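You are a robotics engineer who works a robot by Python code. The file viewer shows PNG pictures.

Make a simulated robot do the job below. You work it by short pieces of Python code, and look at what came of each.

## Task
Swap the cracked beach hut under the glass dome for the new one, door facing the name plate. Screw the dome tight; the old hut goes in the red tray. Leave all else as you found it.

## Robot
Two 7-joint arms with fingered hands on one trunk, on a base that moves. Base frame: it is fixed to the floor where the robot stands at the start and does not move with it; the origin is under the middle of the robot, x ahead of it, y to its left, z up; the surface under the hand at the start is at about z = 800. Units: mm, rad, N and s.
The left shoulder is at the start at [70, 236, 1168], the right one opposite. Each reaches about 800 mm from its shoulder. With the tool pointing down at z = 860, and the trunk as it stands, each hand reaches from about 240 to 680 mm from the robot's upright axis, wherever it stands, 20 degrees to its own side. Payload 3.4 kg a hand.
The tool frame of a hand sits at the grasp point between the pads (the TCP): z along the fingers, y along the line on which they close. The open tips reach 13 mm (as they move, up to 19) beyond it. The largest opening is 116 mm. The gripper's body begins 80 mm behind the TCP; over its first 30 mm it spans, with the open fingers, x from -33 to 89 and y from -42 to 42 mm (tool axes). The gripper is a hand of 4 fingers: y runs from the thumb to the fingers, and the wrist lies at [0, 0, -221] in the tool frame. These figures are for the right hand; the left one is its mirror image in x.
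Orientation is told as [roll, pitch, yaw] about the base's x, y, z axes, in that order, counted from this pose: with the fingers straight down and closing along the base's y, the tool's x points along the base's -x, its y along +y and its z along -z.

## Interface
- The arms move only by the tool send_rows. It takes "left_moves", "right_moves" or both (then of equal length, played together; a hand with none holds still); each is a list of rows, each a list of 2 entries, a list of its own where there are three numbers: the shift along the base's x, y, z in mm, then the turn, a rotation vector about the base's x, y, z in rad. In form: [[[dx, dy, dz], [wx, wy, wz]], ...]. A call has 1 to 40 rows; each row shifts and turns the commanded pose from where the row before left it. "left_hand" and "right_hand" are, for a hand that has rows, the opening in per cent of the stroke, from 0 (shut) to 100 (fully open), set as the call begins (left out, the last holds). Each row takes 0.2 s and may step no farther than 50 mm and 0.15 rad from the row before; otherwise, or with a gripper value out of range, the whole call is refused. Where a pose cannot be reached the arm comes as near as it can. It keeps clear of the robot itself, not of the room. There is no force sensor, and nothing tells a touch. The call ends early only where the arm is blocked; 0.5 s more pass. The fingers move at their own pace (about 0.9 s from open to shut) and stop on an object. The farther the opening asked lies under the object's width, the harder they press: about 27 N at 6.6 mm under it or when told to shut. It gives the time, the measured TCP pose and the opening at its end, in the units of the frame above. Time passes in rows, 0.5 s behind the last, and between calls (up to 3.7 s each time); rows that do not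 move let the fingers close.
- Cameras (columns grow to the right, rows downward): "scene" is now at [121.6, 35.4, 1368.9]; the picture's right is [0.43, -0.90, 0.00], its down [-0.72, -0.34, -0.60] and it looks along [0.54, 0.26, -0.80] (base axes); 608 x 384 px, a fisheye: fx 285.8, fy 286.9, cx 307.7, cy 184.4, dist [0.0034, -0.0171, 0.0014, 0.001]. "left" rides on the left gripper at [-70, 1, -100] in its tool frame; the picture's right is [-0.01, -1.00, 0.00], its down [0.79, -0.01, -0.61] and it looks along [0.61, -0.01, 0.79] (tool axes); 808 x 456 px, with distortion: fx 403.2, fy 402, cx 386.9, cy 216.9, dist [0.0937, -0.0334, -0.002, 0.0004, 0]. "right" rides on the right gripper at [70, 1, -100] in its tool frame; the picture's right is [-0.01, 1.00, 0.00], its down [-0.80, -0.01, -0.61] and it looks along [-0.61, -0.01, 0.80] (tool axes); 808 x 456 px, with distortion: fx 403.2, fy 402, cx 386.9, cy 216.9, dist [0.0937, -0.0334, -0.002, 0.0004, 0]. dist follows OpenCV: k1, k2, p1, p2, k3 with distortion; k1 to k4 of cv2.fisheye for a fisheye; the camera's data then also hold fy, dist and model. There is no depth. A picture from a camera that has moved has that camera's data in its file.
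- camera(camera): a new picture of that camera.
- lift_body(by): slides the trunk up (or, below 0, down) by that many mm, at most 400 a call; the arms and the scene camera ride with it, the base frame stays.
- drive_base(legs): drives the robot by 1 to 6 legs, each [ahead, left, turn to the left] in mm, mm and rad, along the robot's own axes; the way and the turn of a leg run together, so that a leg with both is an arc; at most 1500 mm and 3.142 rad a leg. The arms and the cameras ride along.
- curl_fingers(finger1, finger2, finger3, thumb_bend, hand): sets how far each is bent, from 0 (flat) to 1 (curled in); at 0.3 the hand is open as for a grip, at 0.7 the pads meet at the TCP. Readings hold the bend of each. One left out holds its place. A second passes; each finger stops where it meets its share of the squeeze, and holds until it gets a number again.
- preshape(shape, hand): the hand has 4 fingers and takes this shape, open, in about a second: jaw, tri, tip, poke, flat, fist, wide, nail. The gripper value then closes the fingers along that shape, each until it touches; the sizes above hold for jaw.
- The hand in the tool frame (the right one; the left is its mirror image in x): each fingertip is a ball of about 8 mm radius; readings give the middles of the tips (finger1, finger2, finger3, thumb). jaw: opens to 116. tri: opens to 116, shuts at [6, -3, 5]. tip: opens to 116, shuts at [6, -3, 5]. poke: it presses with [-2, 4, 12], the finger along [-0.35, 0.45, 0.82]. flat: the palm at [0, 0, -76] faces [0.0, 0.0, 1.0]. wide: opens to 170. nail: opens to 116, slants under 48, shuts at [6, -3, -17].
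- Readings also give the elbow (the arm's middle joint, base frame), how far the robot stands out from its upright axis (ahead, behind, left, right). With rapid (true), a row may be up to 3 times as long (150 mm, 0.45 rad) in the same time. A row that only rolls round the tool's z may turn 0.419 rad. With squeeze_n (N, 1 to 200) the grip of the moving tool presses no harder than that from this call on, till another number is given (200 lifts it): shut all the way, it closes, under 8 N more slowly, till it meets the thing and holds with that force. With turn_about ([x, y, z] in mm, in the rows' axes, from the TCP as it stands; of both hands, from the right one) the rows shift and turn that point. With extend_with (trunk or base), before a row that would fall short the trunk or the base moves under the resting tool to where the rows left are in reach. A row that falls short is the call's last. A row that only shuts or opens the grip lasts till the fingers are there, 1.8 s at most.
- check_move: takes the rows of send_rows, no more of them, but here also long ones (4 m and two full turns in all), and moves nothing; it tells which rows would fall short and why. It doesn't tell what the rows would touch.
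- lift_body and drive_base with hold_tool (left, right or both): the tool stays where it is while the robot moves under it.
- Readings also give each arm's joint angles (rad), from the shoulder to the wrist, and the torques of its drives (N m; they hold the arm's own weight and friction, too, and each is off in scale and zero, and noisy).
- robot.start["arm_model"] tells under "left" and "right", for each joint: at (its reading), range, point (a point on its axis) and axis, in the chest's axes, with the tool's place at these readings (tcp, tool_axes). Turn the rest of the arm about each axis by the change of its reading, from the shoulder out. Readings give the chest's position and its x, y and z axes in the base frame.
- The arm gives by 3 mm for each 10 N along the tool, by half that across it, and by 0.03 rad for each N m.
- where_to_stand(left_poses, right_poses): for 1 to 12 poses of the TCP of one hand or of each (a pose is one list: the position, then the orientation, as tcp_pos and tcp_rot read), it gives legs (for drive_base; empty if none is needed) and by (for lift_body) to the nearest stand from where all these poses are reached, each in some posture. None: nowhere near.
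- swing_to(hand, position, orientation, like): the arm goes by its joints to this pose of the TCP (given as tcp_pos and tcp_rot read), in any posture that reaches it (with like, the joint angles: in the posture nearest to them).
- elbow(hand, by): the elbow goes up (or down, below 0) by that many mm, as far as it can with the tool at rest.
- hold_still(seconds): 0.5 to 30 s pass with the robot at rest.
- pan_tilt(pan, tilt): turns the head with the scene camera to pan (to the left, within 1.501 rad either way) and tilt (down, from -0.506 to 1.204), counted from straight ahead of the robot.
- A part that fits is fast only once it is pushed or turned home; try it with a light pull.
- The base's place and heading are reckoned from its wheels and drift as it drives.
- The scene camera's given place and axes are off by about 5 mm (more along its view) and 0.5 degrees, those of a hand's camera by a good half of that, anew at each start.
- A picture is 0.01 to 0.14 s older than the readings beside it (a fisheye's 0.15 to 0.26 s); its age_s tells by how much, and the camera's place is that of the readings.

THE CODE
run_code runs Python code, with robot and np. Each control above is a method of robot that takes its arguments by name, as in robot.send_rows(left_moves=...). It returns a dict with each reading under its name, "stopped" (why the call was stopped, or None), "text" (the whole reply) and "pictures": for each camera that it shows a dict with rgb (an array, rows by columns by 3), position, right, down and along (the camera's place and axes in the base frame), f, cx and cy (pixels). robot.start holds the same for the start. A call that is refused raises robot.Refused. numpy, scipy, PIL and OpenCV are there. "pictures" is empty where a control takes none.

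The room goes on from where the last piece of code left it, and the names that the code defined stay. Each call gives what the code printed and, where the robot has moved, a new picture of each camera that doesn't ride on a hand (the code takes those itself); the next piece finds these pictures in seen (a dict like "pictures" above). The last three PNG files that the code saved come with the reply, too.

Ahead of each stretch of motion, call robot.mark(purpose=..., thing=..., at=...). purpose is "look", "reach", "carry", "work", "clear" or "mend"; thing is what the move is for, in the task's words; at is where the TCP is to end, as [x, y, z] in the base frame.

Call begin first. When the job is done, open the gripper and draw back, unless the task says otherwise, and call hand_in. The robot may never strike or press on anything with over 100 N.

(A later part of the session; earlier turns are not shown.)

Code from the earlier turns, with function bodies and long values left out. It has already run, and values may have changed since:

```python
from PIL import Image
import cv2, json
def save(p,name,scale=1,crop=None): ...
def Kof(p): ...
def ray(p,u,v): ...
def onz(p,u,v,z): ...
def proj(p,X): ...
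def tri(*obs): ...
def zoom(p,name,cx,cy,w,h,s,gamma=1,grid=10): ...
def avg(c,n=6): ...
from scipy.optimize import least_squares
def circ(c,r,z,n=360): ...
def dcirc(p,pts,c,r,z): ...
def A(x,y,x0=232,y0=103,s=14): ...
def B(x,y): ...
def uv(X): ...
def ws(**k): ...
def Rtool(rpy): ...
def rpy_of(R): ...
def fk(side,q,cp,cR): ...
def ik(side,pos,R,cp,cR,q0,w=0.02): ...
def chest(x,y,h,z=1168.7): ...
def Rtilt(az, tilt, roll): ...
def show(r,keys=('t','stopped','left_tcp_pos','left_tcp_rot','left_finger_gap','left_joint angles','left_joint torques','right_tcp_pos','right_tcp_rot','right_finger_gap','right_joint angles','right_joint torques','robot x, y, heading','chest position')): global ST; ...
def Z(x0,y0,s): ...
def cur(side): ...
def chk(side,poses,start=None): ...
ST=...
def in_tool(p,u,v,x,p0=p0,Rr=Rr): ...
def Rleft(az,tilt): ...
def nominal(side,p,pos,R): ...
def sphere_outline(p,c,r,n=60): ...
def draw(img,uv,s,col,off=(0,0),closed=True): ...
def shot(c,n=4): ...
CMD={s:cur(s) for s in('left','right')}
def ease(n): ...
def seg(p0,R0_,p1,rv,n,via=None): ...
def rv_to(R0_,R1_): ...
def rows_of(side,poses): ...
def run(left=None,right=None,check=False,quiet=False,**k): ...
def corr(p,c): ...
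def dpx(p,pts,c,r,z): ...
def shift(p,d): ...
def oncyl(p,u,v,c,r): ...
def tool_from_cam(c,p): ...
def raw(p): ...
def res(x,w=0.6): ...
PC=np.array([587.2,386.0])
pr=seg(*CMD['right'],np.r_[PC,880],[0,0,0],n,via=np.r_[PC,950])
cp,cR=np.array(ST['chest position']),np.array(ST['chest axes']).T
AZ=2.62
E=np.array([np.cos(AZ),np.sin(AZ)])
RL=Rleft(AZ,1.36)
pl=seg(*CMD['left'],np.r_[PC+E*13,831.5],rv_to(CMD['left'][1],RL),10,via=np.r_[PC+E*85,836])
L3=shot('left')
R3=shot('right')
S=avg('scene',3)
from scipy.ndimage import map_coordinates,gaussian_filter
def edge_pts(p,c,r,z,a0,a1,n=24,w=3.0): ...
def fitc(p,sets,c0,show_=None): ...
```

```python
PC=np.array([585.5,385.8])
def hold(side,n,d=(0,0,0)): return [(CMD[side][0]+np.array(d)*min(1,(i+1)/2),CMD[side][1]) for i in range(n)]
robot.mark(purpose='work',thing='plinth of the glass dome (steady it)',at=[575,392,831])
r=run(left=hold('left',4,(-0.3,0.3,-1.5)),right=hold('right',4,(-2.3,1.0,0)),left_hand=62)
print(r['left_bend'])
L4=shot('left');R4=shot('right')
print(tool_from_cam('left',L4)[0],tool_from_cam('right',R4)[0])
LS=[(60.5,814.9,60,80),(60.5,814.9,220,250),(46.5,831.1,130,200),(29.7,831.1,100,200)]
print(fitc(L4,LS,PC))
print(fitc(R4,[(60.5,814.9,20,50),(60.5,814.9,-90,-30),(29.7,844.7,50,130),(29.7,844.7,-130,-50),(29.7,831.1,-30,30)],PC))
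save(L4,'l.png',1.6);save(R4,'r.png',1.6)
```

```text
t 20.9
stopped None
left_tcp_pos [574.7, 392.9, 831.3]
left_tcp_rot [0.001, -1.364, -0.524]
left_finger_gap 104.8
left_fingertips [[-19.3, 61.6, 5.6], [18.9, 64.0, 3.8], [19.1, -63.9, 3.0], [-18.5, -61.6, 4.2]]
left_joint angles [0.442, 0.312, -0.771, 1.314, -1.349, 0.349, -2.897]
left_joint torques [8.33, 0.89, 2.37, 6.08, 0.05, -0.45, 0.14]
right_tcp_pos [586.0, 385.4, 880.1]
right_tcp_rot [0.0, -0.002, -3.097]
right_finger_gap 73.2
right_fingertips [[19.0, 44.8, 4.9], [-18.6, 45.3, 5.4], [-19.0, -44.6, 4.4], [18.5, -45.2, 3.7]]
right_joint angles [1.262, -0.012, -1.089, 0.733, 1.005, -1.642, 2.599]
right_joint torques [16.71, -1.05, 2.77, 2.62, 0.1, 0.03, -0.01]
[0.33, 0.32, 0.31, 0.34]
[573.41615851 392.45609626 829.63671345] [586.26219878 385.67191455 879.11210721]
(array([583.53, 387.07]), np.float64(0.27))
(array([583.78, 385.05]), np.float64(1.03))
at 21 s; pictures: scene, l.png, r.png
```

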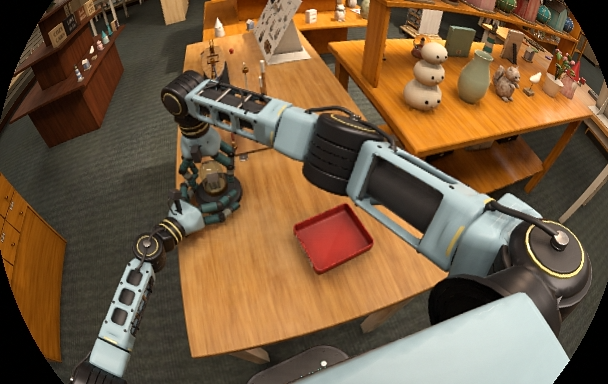

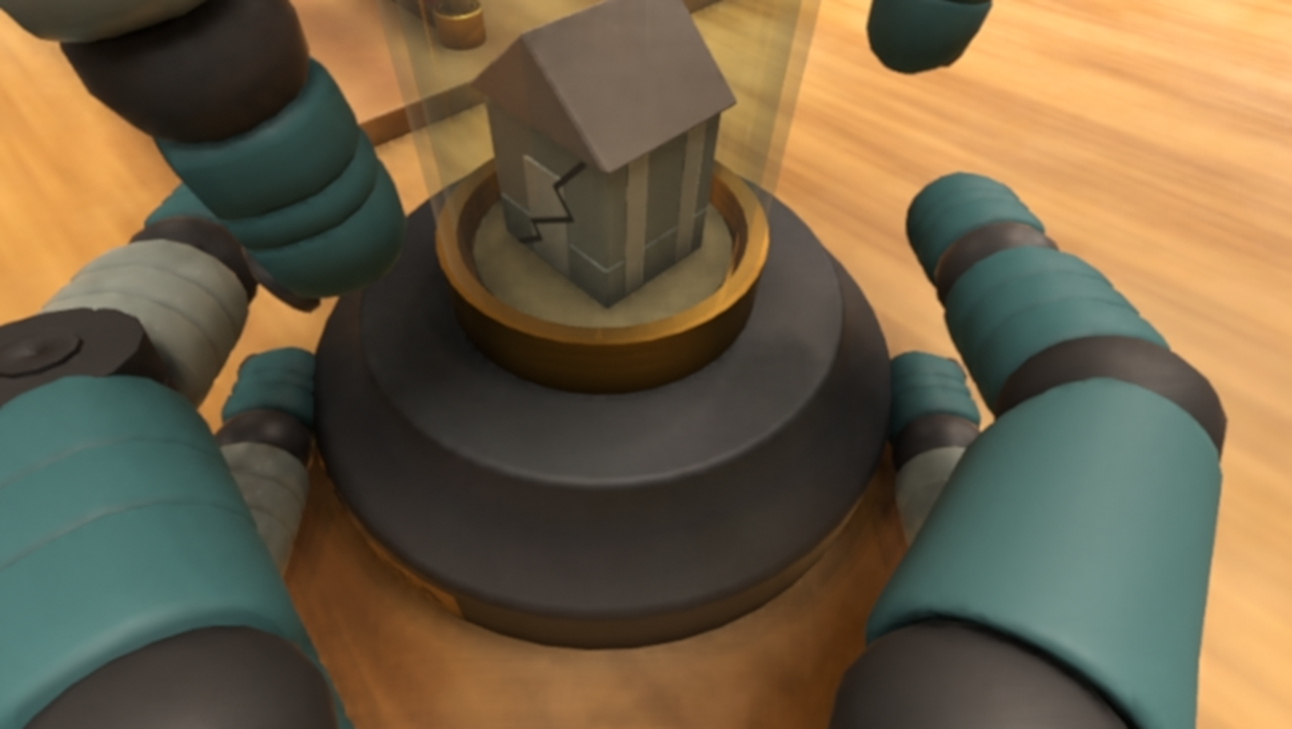

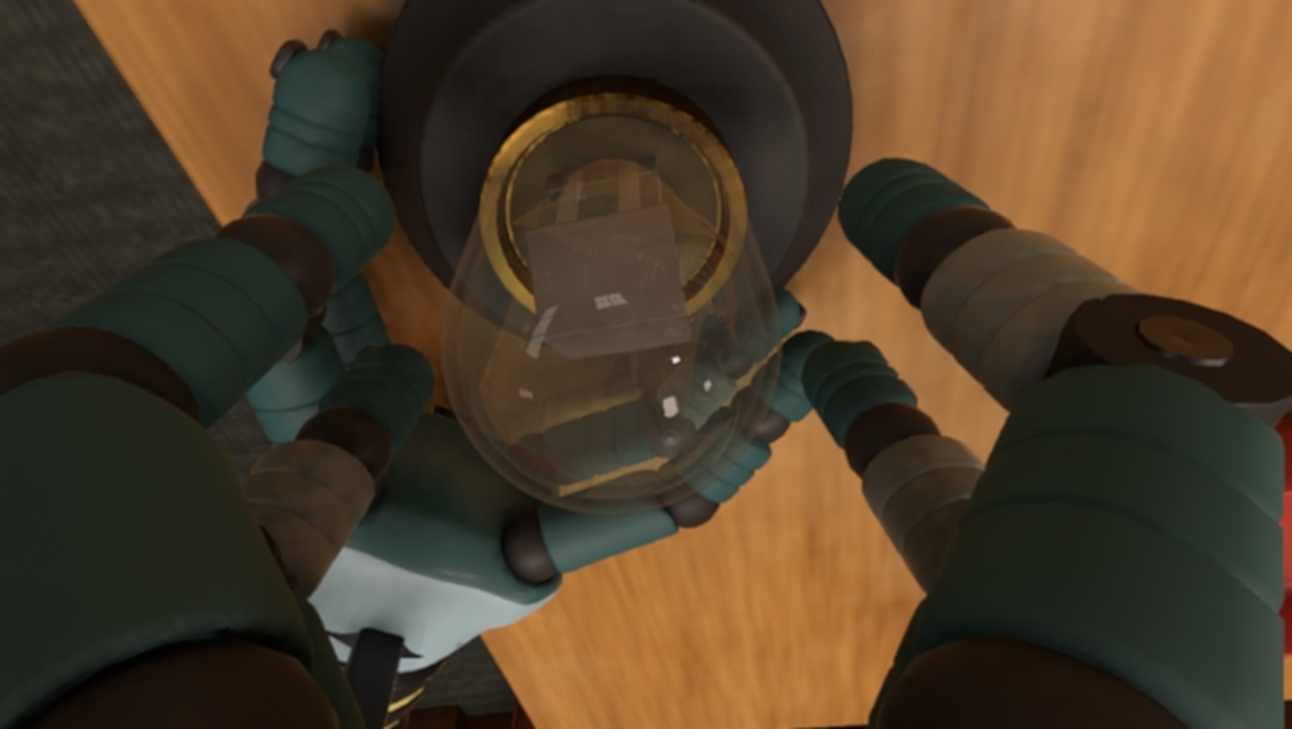

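```python
robot.mark(purpose='work',thing='glass dome (unscrew)',at=[585,386,880])
r=run(left=hold('left',1),right=hold('right',1,(-0.8,0,0)),left_hand=56,right_hand=0)
print(r['left_bend'],r['right_bend'])
L5=shot('left');R5=shot('right')
YAW=-3.1
def twist(dyaw,n,dz=0,**k):
    global YAW
    p,R=CMD['right'];r=run(right=seg(p,R,p+[0,0,dz],[0,0,dyaw],n),**k);YAW+=dyaw;return r
r=twist(0.6,6)
L6=shot('left');R6=shot('right')
def pair(a,b,name,box,s=2,g=.6):
    x0,y0,x1,y1=box
    Image.fromarray(np.hstack([cv2.resize((255*(p['rgb'][y0:y1,x0:x1]/255.)**g).astype(np.uint8),None,fx=s,fy=s,interpolation=cv2.INTER_CUBIC) for p in(a,b)])).save(name)
pair(L5,L6,'l.png',(180,0,580,420));pair(R5,R6,'r.png',(230,0,540,340),2.6)
```

```text
t 23.0
stopped None
left_tcp_pos [575.1, 392.9, 831.0]
left_tcp_rot [-0.002, -1.366, -0.524]
left_finger_gap 95.7
left_fingertips [[-19.1, 56.3, 5.1], [19.3, 63.2, 2.2], [18.8, -63.6, 2.0], [-19.6, -56.1, 4.7]]
left_joint angles [0.442, 0.311, -0.77, 1.314, -1.347, 0.353, -2.901]
left_joint torques [8.22, 0.88, 2.74, 6.71, 0.12, -0.54, 0.13]
right_tcp_pos [585.5, 386.6, 880.2]
right_tcp_rot [0.002, -0.004, -3.097]
right_finger_gap 39.7
right_fingertips [[19.0, 27.2, 4.5], [-19.2, 27.1, 4.1], [-19.1, -28.6, 4.0], [18.7, -25.0, 3.1]]
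right_joint angles [1.264, -0.016, -1.089, 0.731, 1.005, -1.644, 2.599]
right_joint torques [17.38, -0.27, 2.75, 2.53, -0.06, -0.29, 0.04]
[0.37, 0.32, 0.32, 0.37] [0.57, 0.57, 0.57, 0.56]
t 24.9
stopped None
right_tcp_pos [585.4, 386.9, 880.4]
right_tcp_rot [0.003, -0.004, -2.502]
right_finger_gap 39.7
right_fingertips [[19.0, 27.2, 4.5], [-19.2, 27.1, 4.1], [-19.1, -28.6, 4.0], [18.8, -25.2, 4.3]]
right_joint angles [1.274, -0.016, -1.114, 0.721, 1.03, -1.637, 2.004]
right_joint torques [16.0, -0.43, 2.59, 2.66, 0.36, -0.58, -0.04]
at 25 s; pictures: scene, l.png, r.png
```

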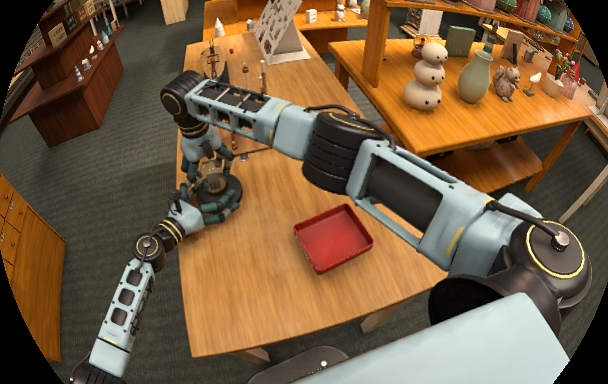

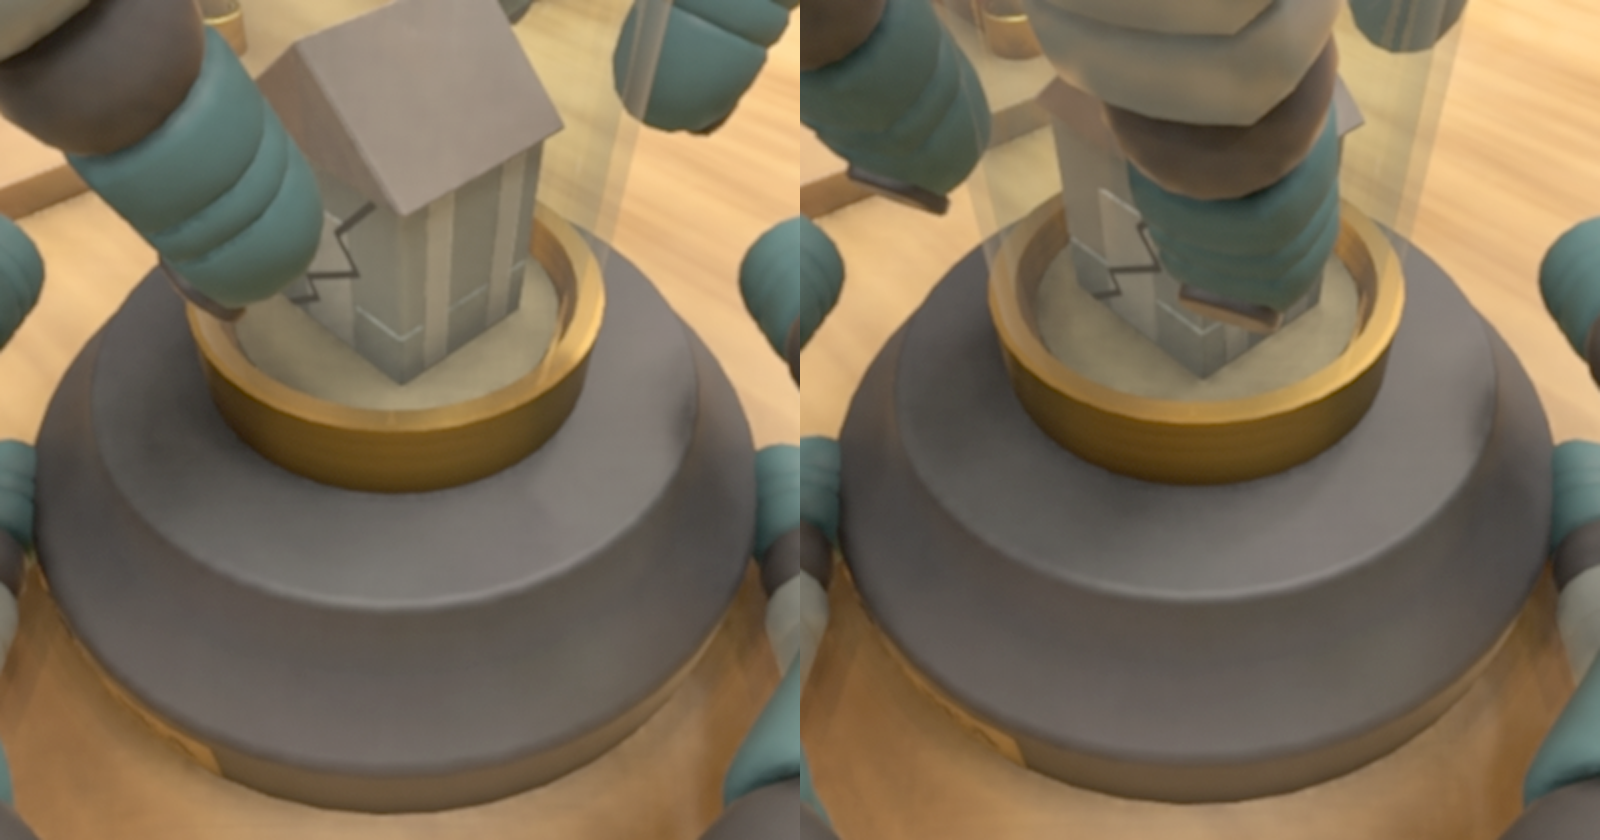

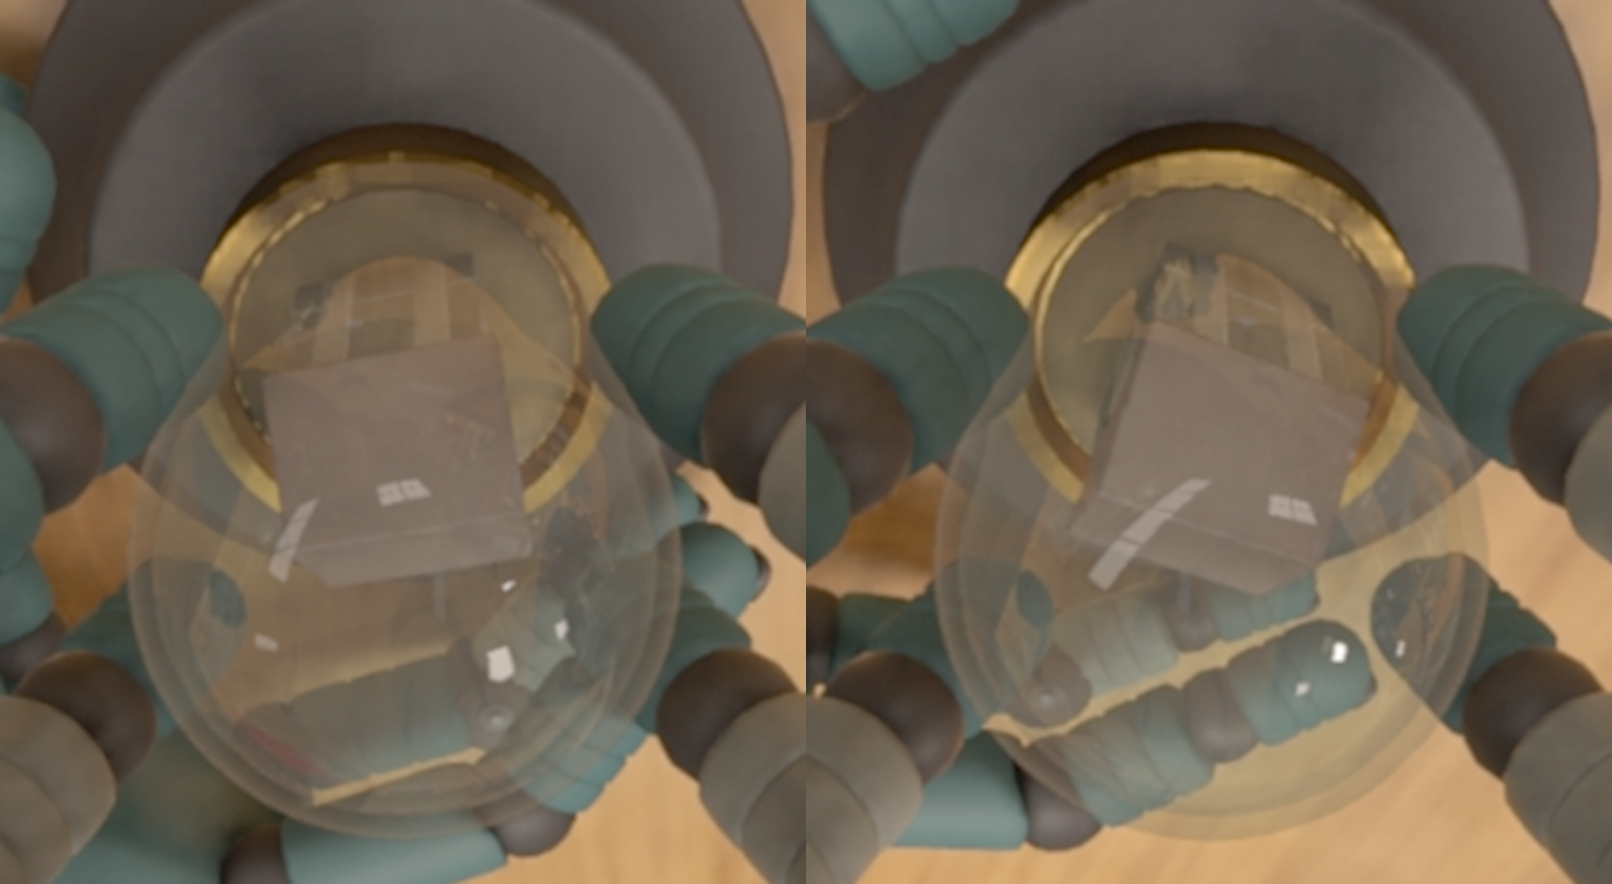

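```python
r=twist(2.55,10,dz=1.2)
L7=shot('left');R7=shot('right')
pair(L6,L7,'l.png',(180,0,580,420));pair(R6,R7,'r.png',(230,0,540,340),2.6)
def profile(p,u0=372,u1=384,v0=170,v1=420):
    g=gaussian_filter(p['rgb'][:,u0:u1].astype(float).mean(1),(0.8,0));d=np.linalg.norm(np.gradient(g,axis=0),axis=1)
    return [(v,round(d[v],1)) for v in range(v0,v1) if d[v]>2.5 and d[v]>=d[v-1] and d[v]>d[v+1]]
for p in(L4,L5,L6,L7):print([(int(a),float(b)) for a,b in profile(p)])
```

```text
t 27.6
stopped None
right_tcp_pos [582.8, 385.6, 881.8]
right_tcp_rot [0.004, -0.006, 0.05]
right_finger_gap 39.5
right_fingertips [[19.0, 27.2, 4.5], [-19.2, 27.1, 4.1], [-19.5, -27.7, 3.7], [18.8, -25.2, 4.3]]
right_joint angles [1.333, 0.035, -1.295, 0.771, 1.211, -1.573, -0.499]
right_joint torques [17.92, -1.34, 4.06, 2.0, 0.14, 0.3, -0.04]
[(170, 8.2), (183, 2.8), (192, 13.2), (204, 18.5), (215, 18.5), (242, 2.8), (246, 16.1), (251, 3.0), (298, 6.0), (303, 15.9), (381, 5.9), (388, 2.7), (402, 3.5), (406, 37.4), (414, 2.6)]
[(170, 8.4), (182, 2.6), (192, 15.2), (204, 17.9), (215, 16.9), (236, 2.7), (242, 3.4), (247, 14.6), (251, 3.9), (299, 5.5), (303, 15.4), (382, 5.8), (389, 2.7), (403, 3.7), (407, 38.5), (414, 3.5)]
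[(189, 10.2), (201, 9.2), (211, 30.0), (231, 2.6), (238, 3.1), (243, 10.1), (295, 5.5), (299, 16.0), (377, 6.1), (398, 3.4), (402, 36.0), (407, 4.2)]
[(189, 10.7), (198, 12.6), (209, 14.0), (236, 3.2), (244, 8.5), (294, 7.2), (299, 16.4), (376, 5.6), (397, 3.3), (401, 34.4), (407, 3.8)]
at 28 s; pictures: scene, l.png, r.png
```

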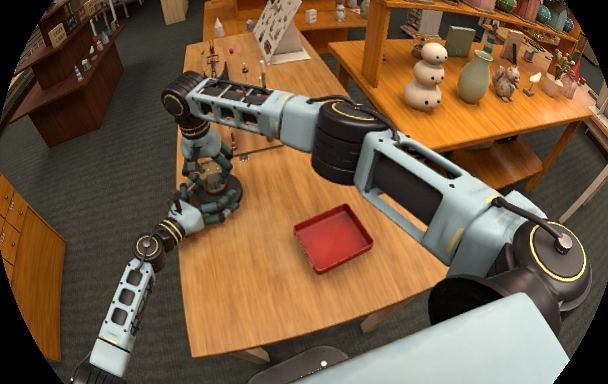

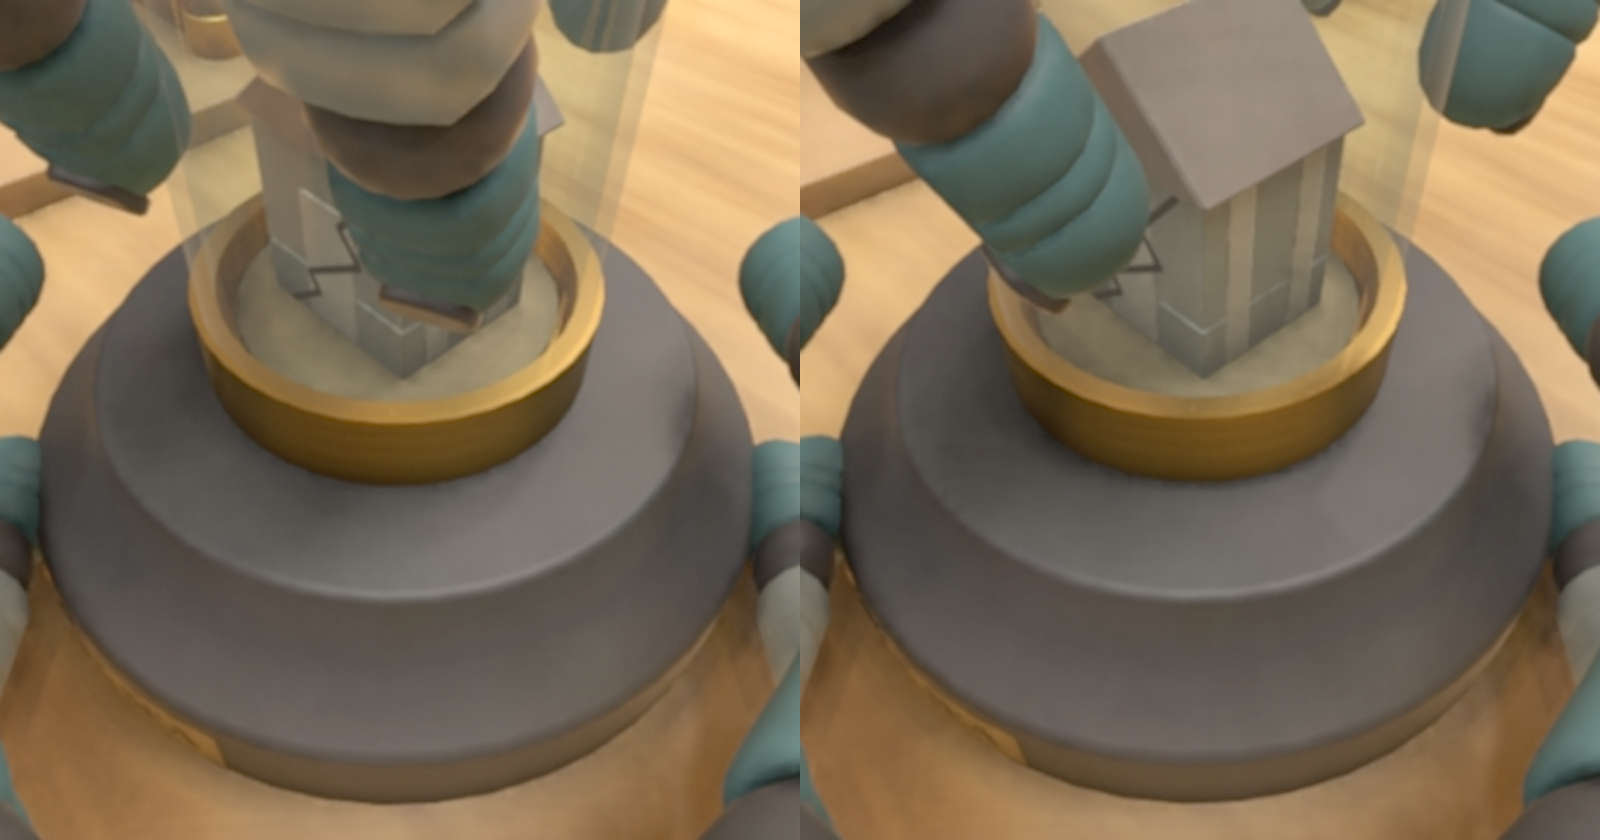

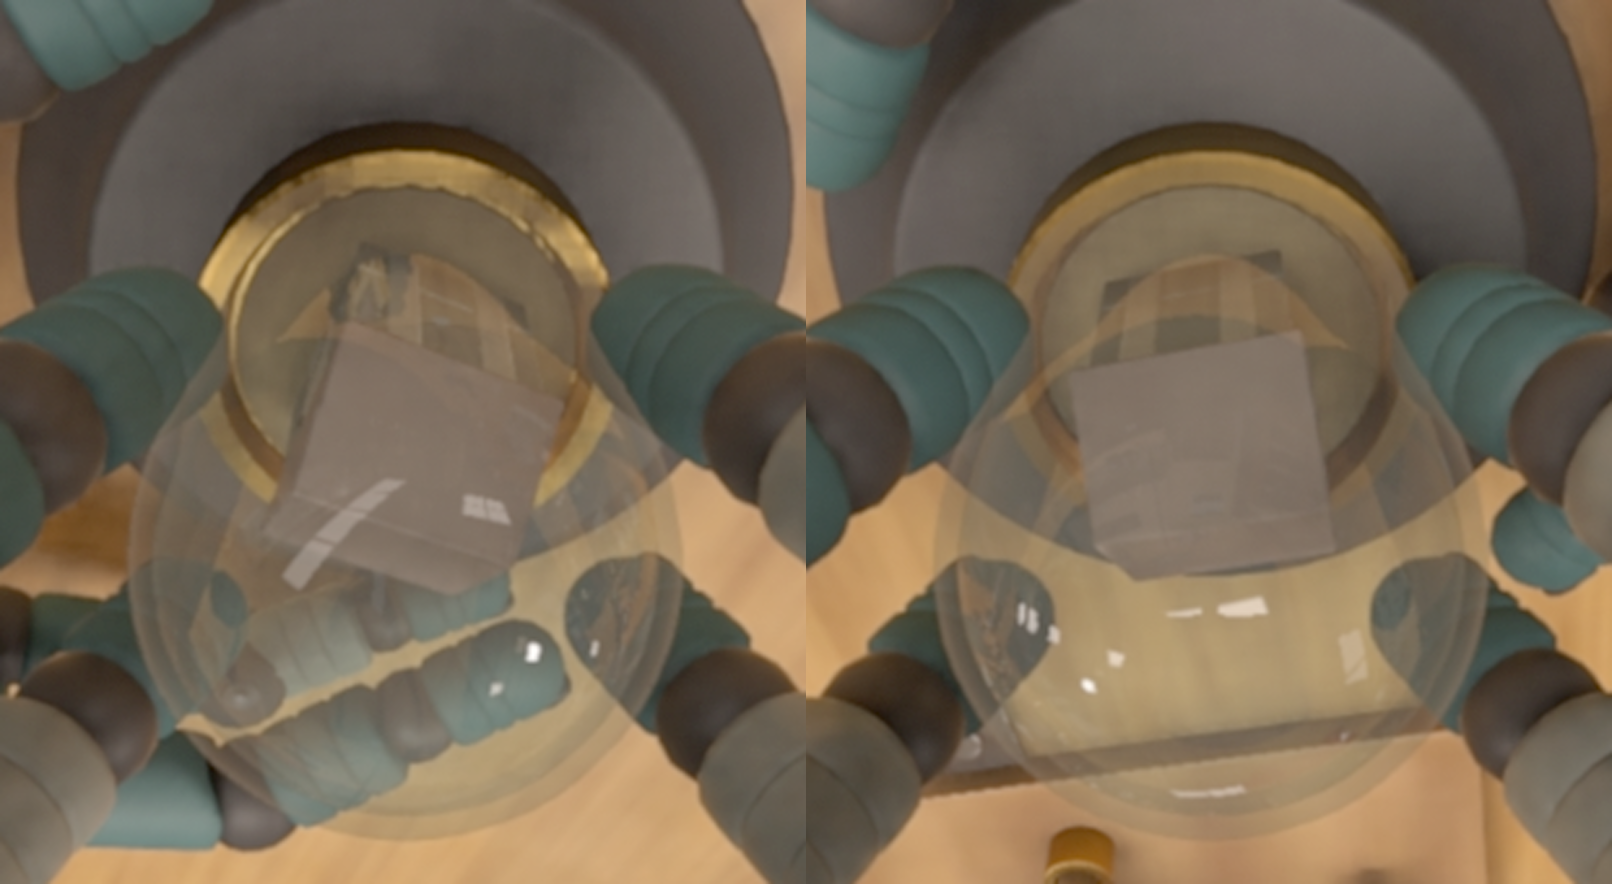

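```python
r=twist(2.35,9,dz=2.6)
L8=shot('left');R8=shot('right')
pair(L7,L8,'l.png',(180,0,580,420));pair(R7,R8,'r.png',(230,0,540,340),2.6)
for p in(L7,L8):print([(int(a),float(b)) for a,b in profile(p)])
```

```text
t 30.1
stopped None
right_tcp_pos [586.5, 385.3, 882.1]
right_tcp_rot [0.004, -0.007, 2.401]
right_finger_gap 39.4
right_fingertips [[19.0, 27.2, 4.5], [-19.2, 27.1, 4.1], [-19.5, -27.7, 3.7], [18.8, -25.2, 4.3]]
right_joint angles [1.365, 0.03, -1.358, 0.738, 1.286, -1.553, -2.861]
right_joint torques [21.18, -1.63, 5.95, 3.19, 0.68, 0.33, -0.03]
[(189, 10.7), (198, 12.6), (209, 14.0), (236, 3.2), (244, 8.5), (294, 7.2), (299, 16.4), (376, 5.6), (397, 3.3), (401, 34.4), (407, 3.8)]
[(189, 10.7), (196, 13.8), (203, 2.6), (206, 8.9), (218, 2.7), (234, 3.9), (238, 4.8), (243, 8.5), (294, 7.2), (298, 16.7), (376, 5.8), (397, 3.5), (401, 36.5), (407, 4.7)]
at 30 s; pictures: scene, l.png, r.png
```

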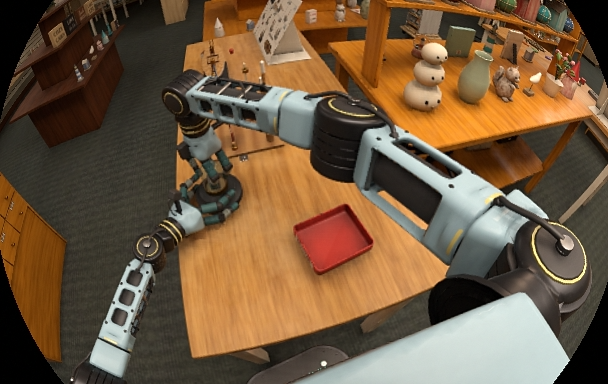

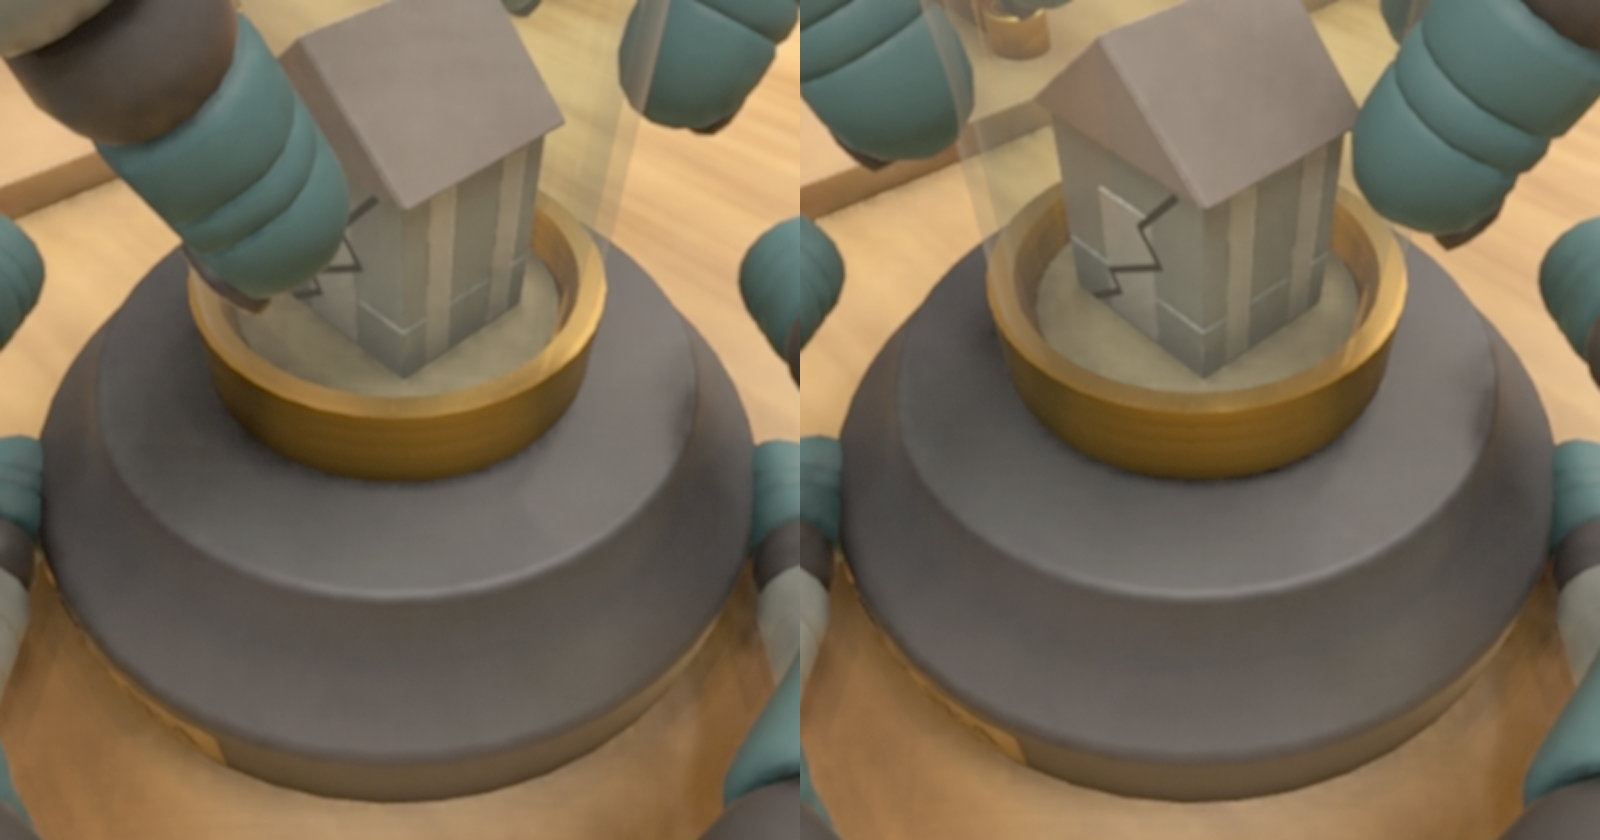

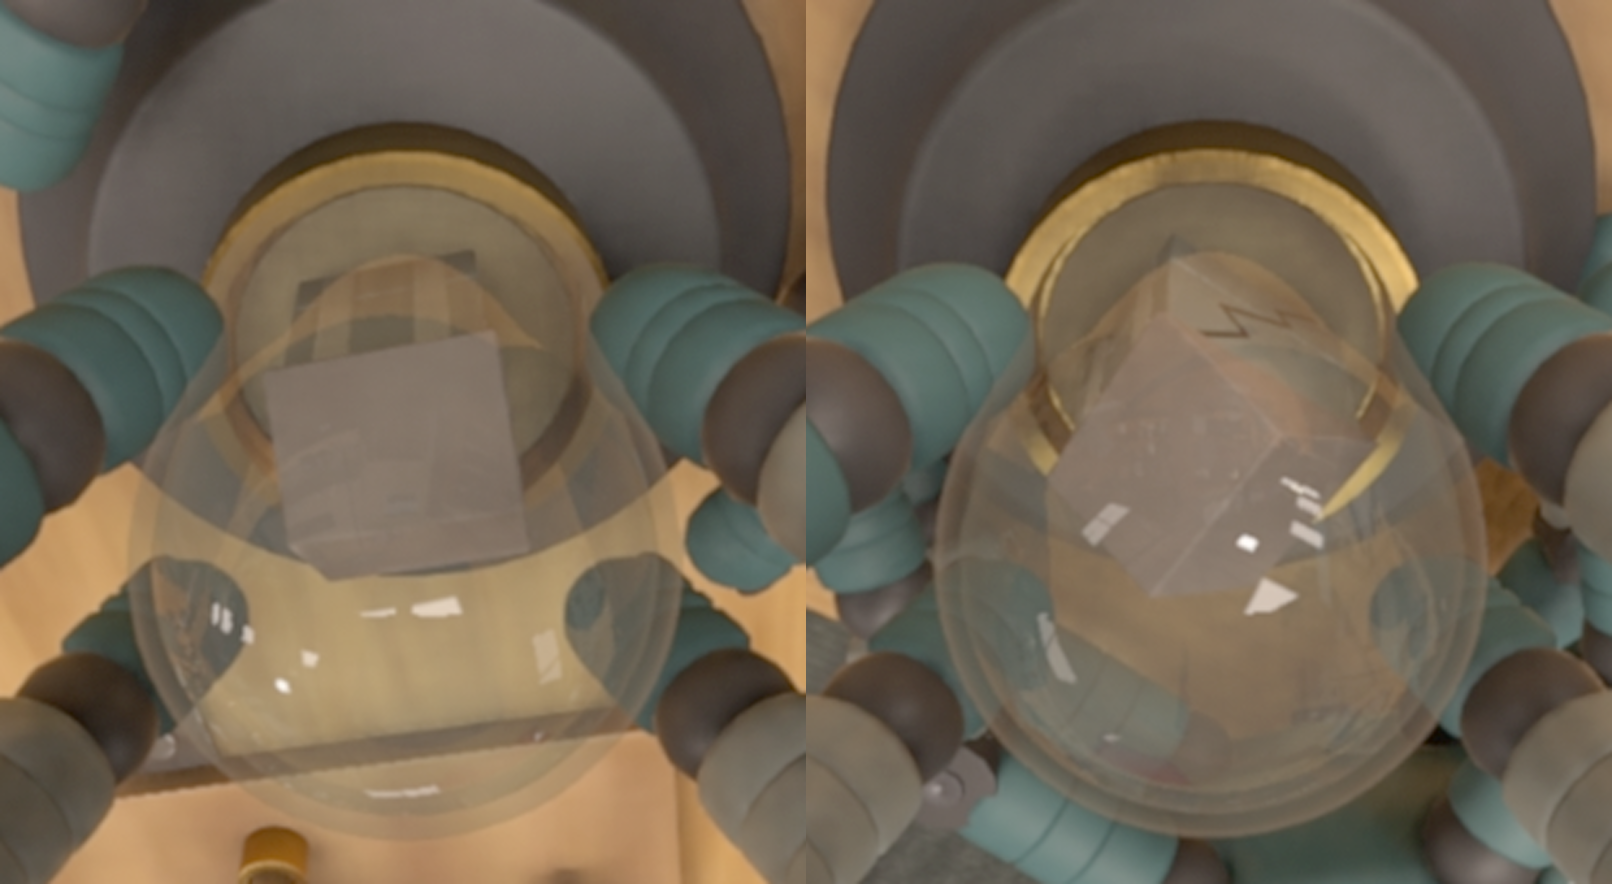

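```python
def regrip(dyaw,dz=0,opening=55,n=15):
    global YAW
    p,R=CMD['right']
    run(right=[(p,R)]+seg(p,R,p+[0,0,dz],[0,0,dyaw],n),right_hand=opening,quiet=True);YAW+=dyaw
    return run(right=hold('right',1),right_hand=0)
print(CMD['right'][0])
p,R=CMD['right'];run(right=[(p,R)]+seg(p,R,p+[0,0,-1.5],[0,0,-5.4],15),right_hand=55,check=True)
r=regrip(-5.4,dz=-1.5)
L9=shot('left',2)
r=twist(2.7,10,dz=2.5)
L10=shot('left');R10=shot('right')
pair(L8,L10,'l.png',(180,0,580,420))
for p in(L8,L9,L10):print([(int(a),float(b)) for a,b in profile(p)])
```

```text
[584.5 387.  883.8]
{'right_moves': (16, np.float64(0.1), np.float64(0.403))}
every row is in reach
right fingertips at the last pose, as now bent (base frame): [[608.0, 362.0, 880.0], [570.0, 355.0, 880.0], [562.0, 410.0, 880.0], [600.0, 413.0, 880.0]]
t 34.8
stopped None
t 36.5
stopped None
right_tcp_pos [584.6, 386.3, 884.0]
right_tcp_rot [0.003, -0.001, -2.997]
right_finger_gap 40.0
right_fingertips [[18.0, 27.5, 3.7], [-18.6, 27.7, 4.3], [-19.0, -26.3, 4.6], [18.7, -25.7, 4.0]]
right_joint angles [1.264, -0.016, -1.077, 0.737, 0.995, -1.653, 2.499]
right_joint torques [16.98, 0.42, 3.01, 3.14, -0.09, -0.25, 0.08]
t 39.3
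stopped None
right_tcp_pos [585.3, 385.5, 885.4]
right_tcp_rot [0.0, -0.01, -0.296]
right_finger_gap 40.0
right_fingertips [[18.0, 27.5, 3.7], [-18.6, 27.7, 4.3], [-19.0, -26.3, 4.6], [18.7, -25.7, 4.0]]
right_joint angles [1.319, 0.024, -1.251, 0.763, 1.162, -1.593, -0.162]
right_joint torques [20.47, -2.07, 5.16, 3.29, 0.47, 0.46, -0.01]
[(189, 10.7), (196, 13.8), (203, 2.6), (206, 8.9), (218, 2.7), (234, 3.9), (238, 4.8), (243, 8.5), (294, 7.2), (298, 16.7), (376, 5.8), (397, 3.5), (401, 36.5), (407, 4.7)]
[(188, 9.7), (195, 7.0), (201, 2.9), (206, 13.4), (237, 6.1), (242, 9.9), (293, 5.7), (298, 14.7), (375, 6.1), (396, 3.3), (400, 37.9), (406, 3.5)]
[(188, 10.2), (193, 8.7), (200, 2.5), (203, 8.9), (236, 10.3), (241, 13.0), (293, 6.1), (298, 15.7), (375, 6.2), (396, 3.5), (400, 38.4), (406, 3.7)]
at 39 s; pictures: scene, l.png
```

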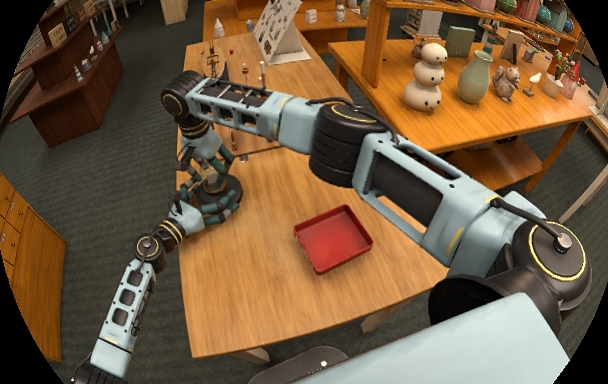

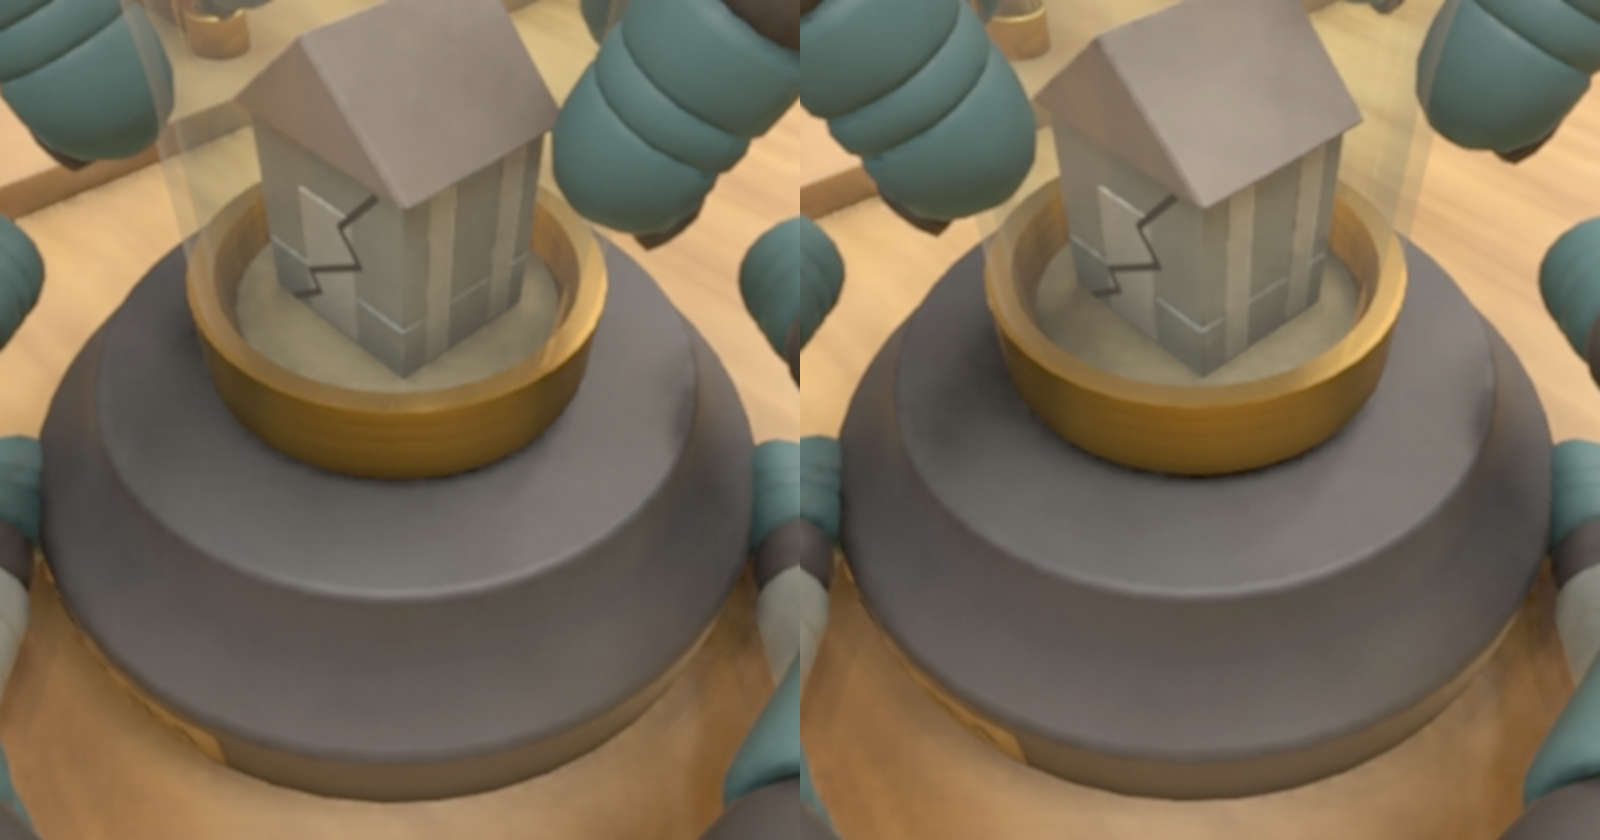

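```python
r=twist(2.7,10,dz=1.2)
L11=shot('left');R11=shot('right')
pair(L10,L11,'l.png',(180,0,580,420))
for p in(L10,L11):print([(int(a),float(b)) for a,b in profile(p)])
```

```text
t 42.0
stopped None
right_tcp_pos [584.8, 386.8, 884.5]
right_tcp_rot [0.006, -0.003, 2.409]
right_finger_gap 39.2
right_fingertips [[18.0, 27.5, 3.7], [-18.6, 27.7, 4.3], [-19.0, -26.3, 4.6], [18.7, -25.7, 4.0]]
right_joint angles [1.401, 0.035, -1.419, 0.744, 1.353, -1.545, -2.857]
right_joint torques [19.1, -0.61, 4.39, 1.77, 0.46, -0.63, -0.03]
[(188, 10.2), (193, 8.7), (200, 2.5), (203, 8.9), (236, 10.3), (241, 13.0), (293, 6.1), (298, 15.7), (375, 6.2), (396, 3.5), (400, 38.4), (406, 3.7)]
[(186, 5.0), (190, 6.3), (197, 4.2), (201, 5.9), (211, 2.9), (234, 13.0), (239, 10.2), (292, 6.6), (297, 16.6), (374, 6.8), (395, 3.5), (400, 39.4), (406, 3.1)]
at 42 s; pictures: scene, l.png
```

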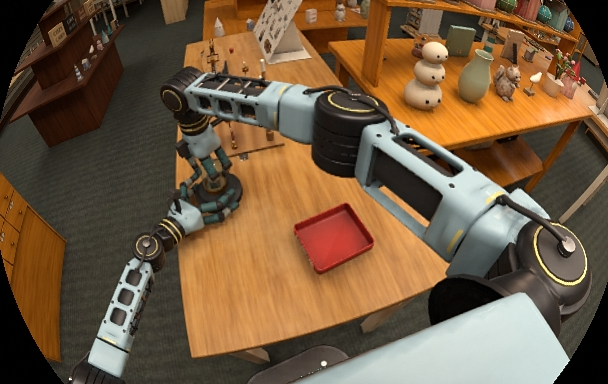

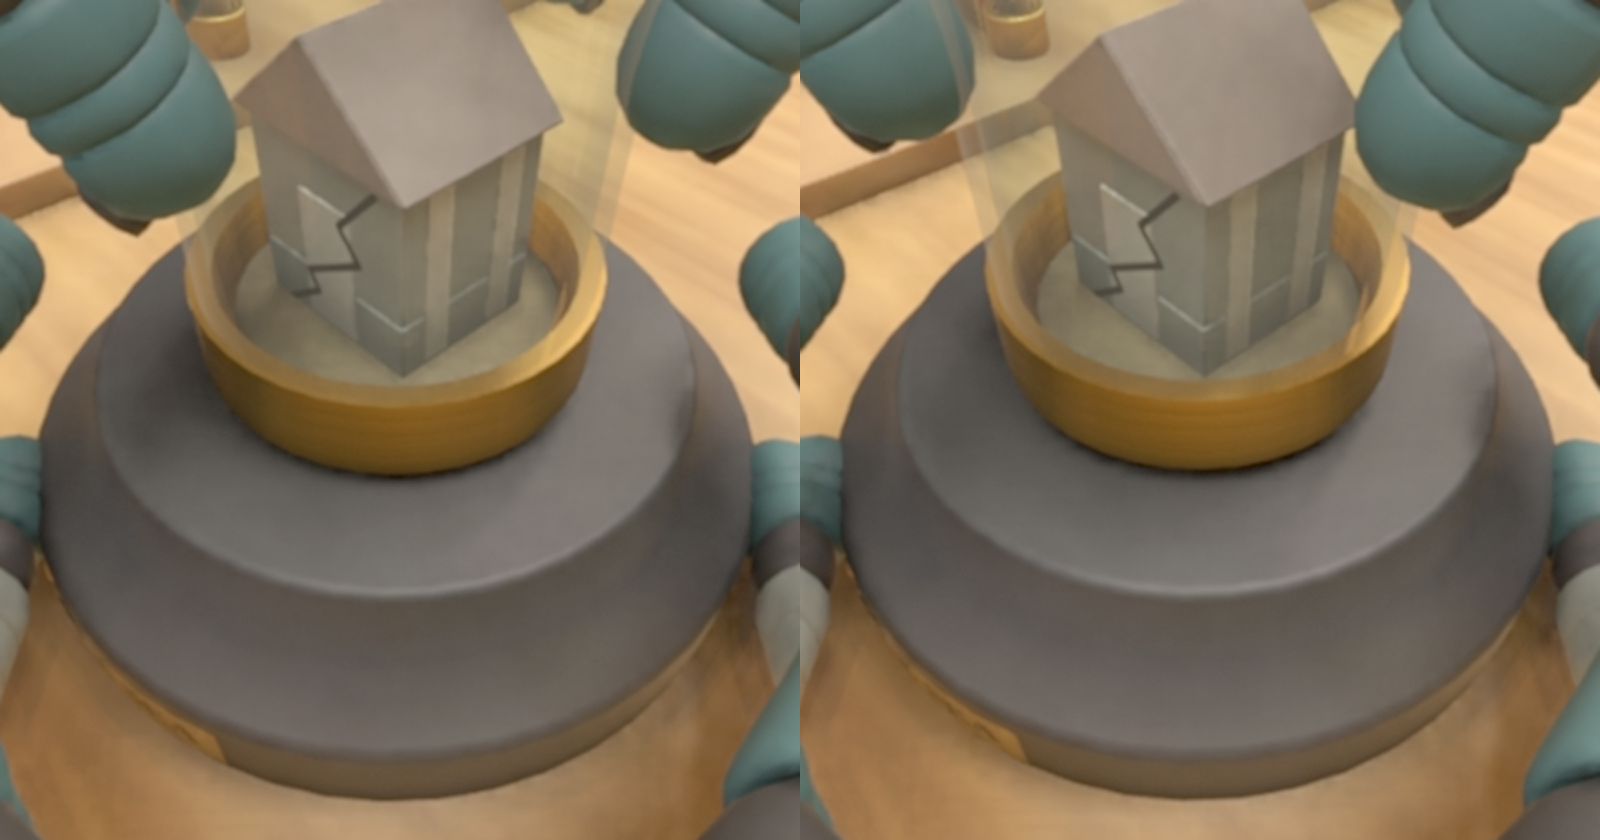

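```python
r=run(right=hold('right',2,(0,0,2)))
L12=shot('left')
for p in(L11,L12):print([(int(a),float(b)) for a,b in profile(p)])
pair(L11,L12,'l.png',(180,0,580,420))
```

```text
t 43.1
stopped None
right_tcp_pos [584.8, 386.6, 884.7]
right_tcp_rot [0.006, -0.003, 2.409]
right_finger_gap 39.2
right_fingertips [[18.0, 27.5, 3.7], [-18.6, 27.7, 4.3], [-19.0, -26.3, 4.6], [18.7, -25.7, 4.0]]
right_joint angles [1.401, 0.037, -1.417, 0.75, 1.351, -1.546, -2.854]
right_joint torques [21.44, -0.14, 5.66, 2.3, 0.46, -0.59, 0.03]
[(186, 5.0), (190, 6.3), (197, 4.2), (201, 5.9), (211, 2.9), (234, 13.0), (239, 10.2), (292, 6.6), (297, 16.6), (374, 6.8), (395, 3.5), (400, 39.4), (406, 3.1)]
[(187, 4.9), (190, 6.8), (198, 3.7), (201, 4.1), (204, 3.5), (211, 2.6), (234, 11.5), (240, 9.3), (293, 7.1), (297, 16.4), (374, 6.5), (395, 3.0), (400, 36.4), (406, 3.3)]
at 43 s; pictures: scene, l.png
```

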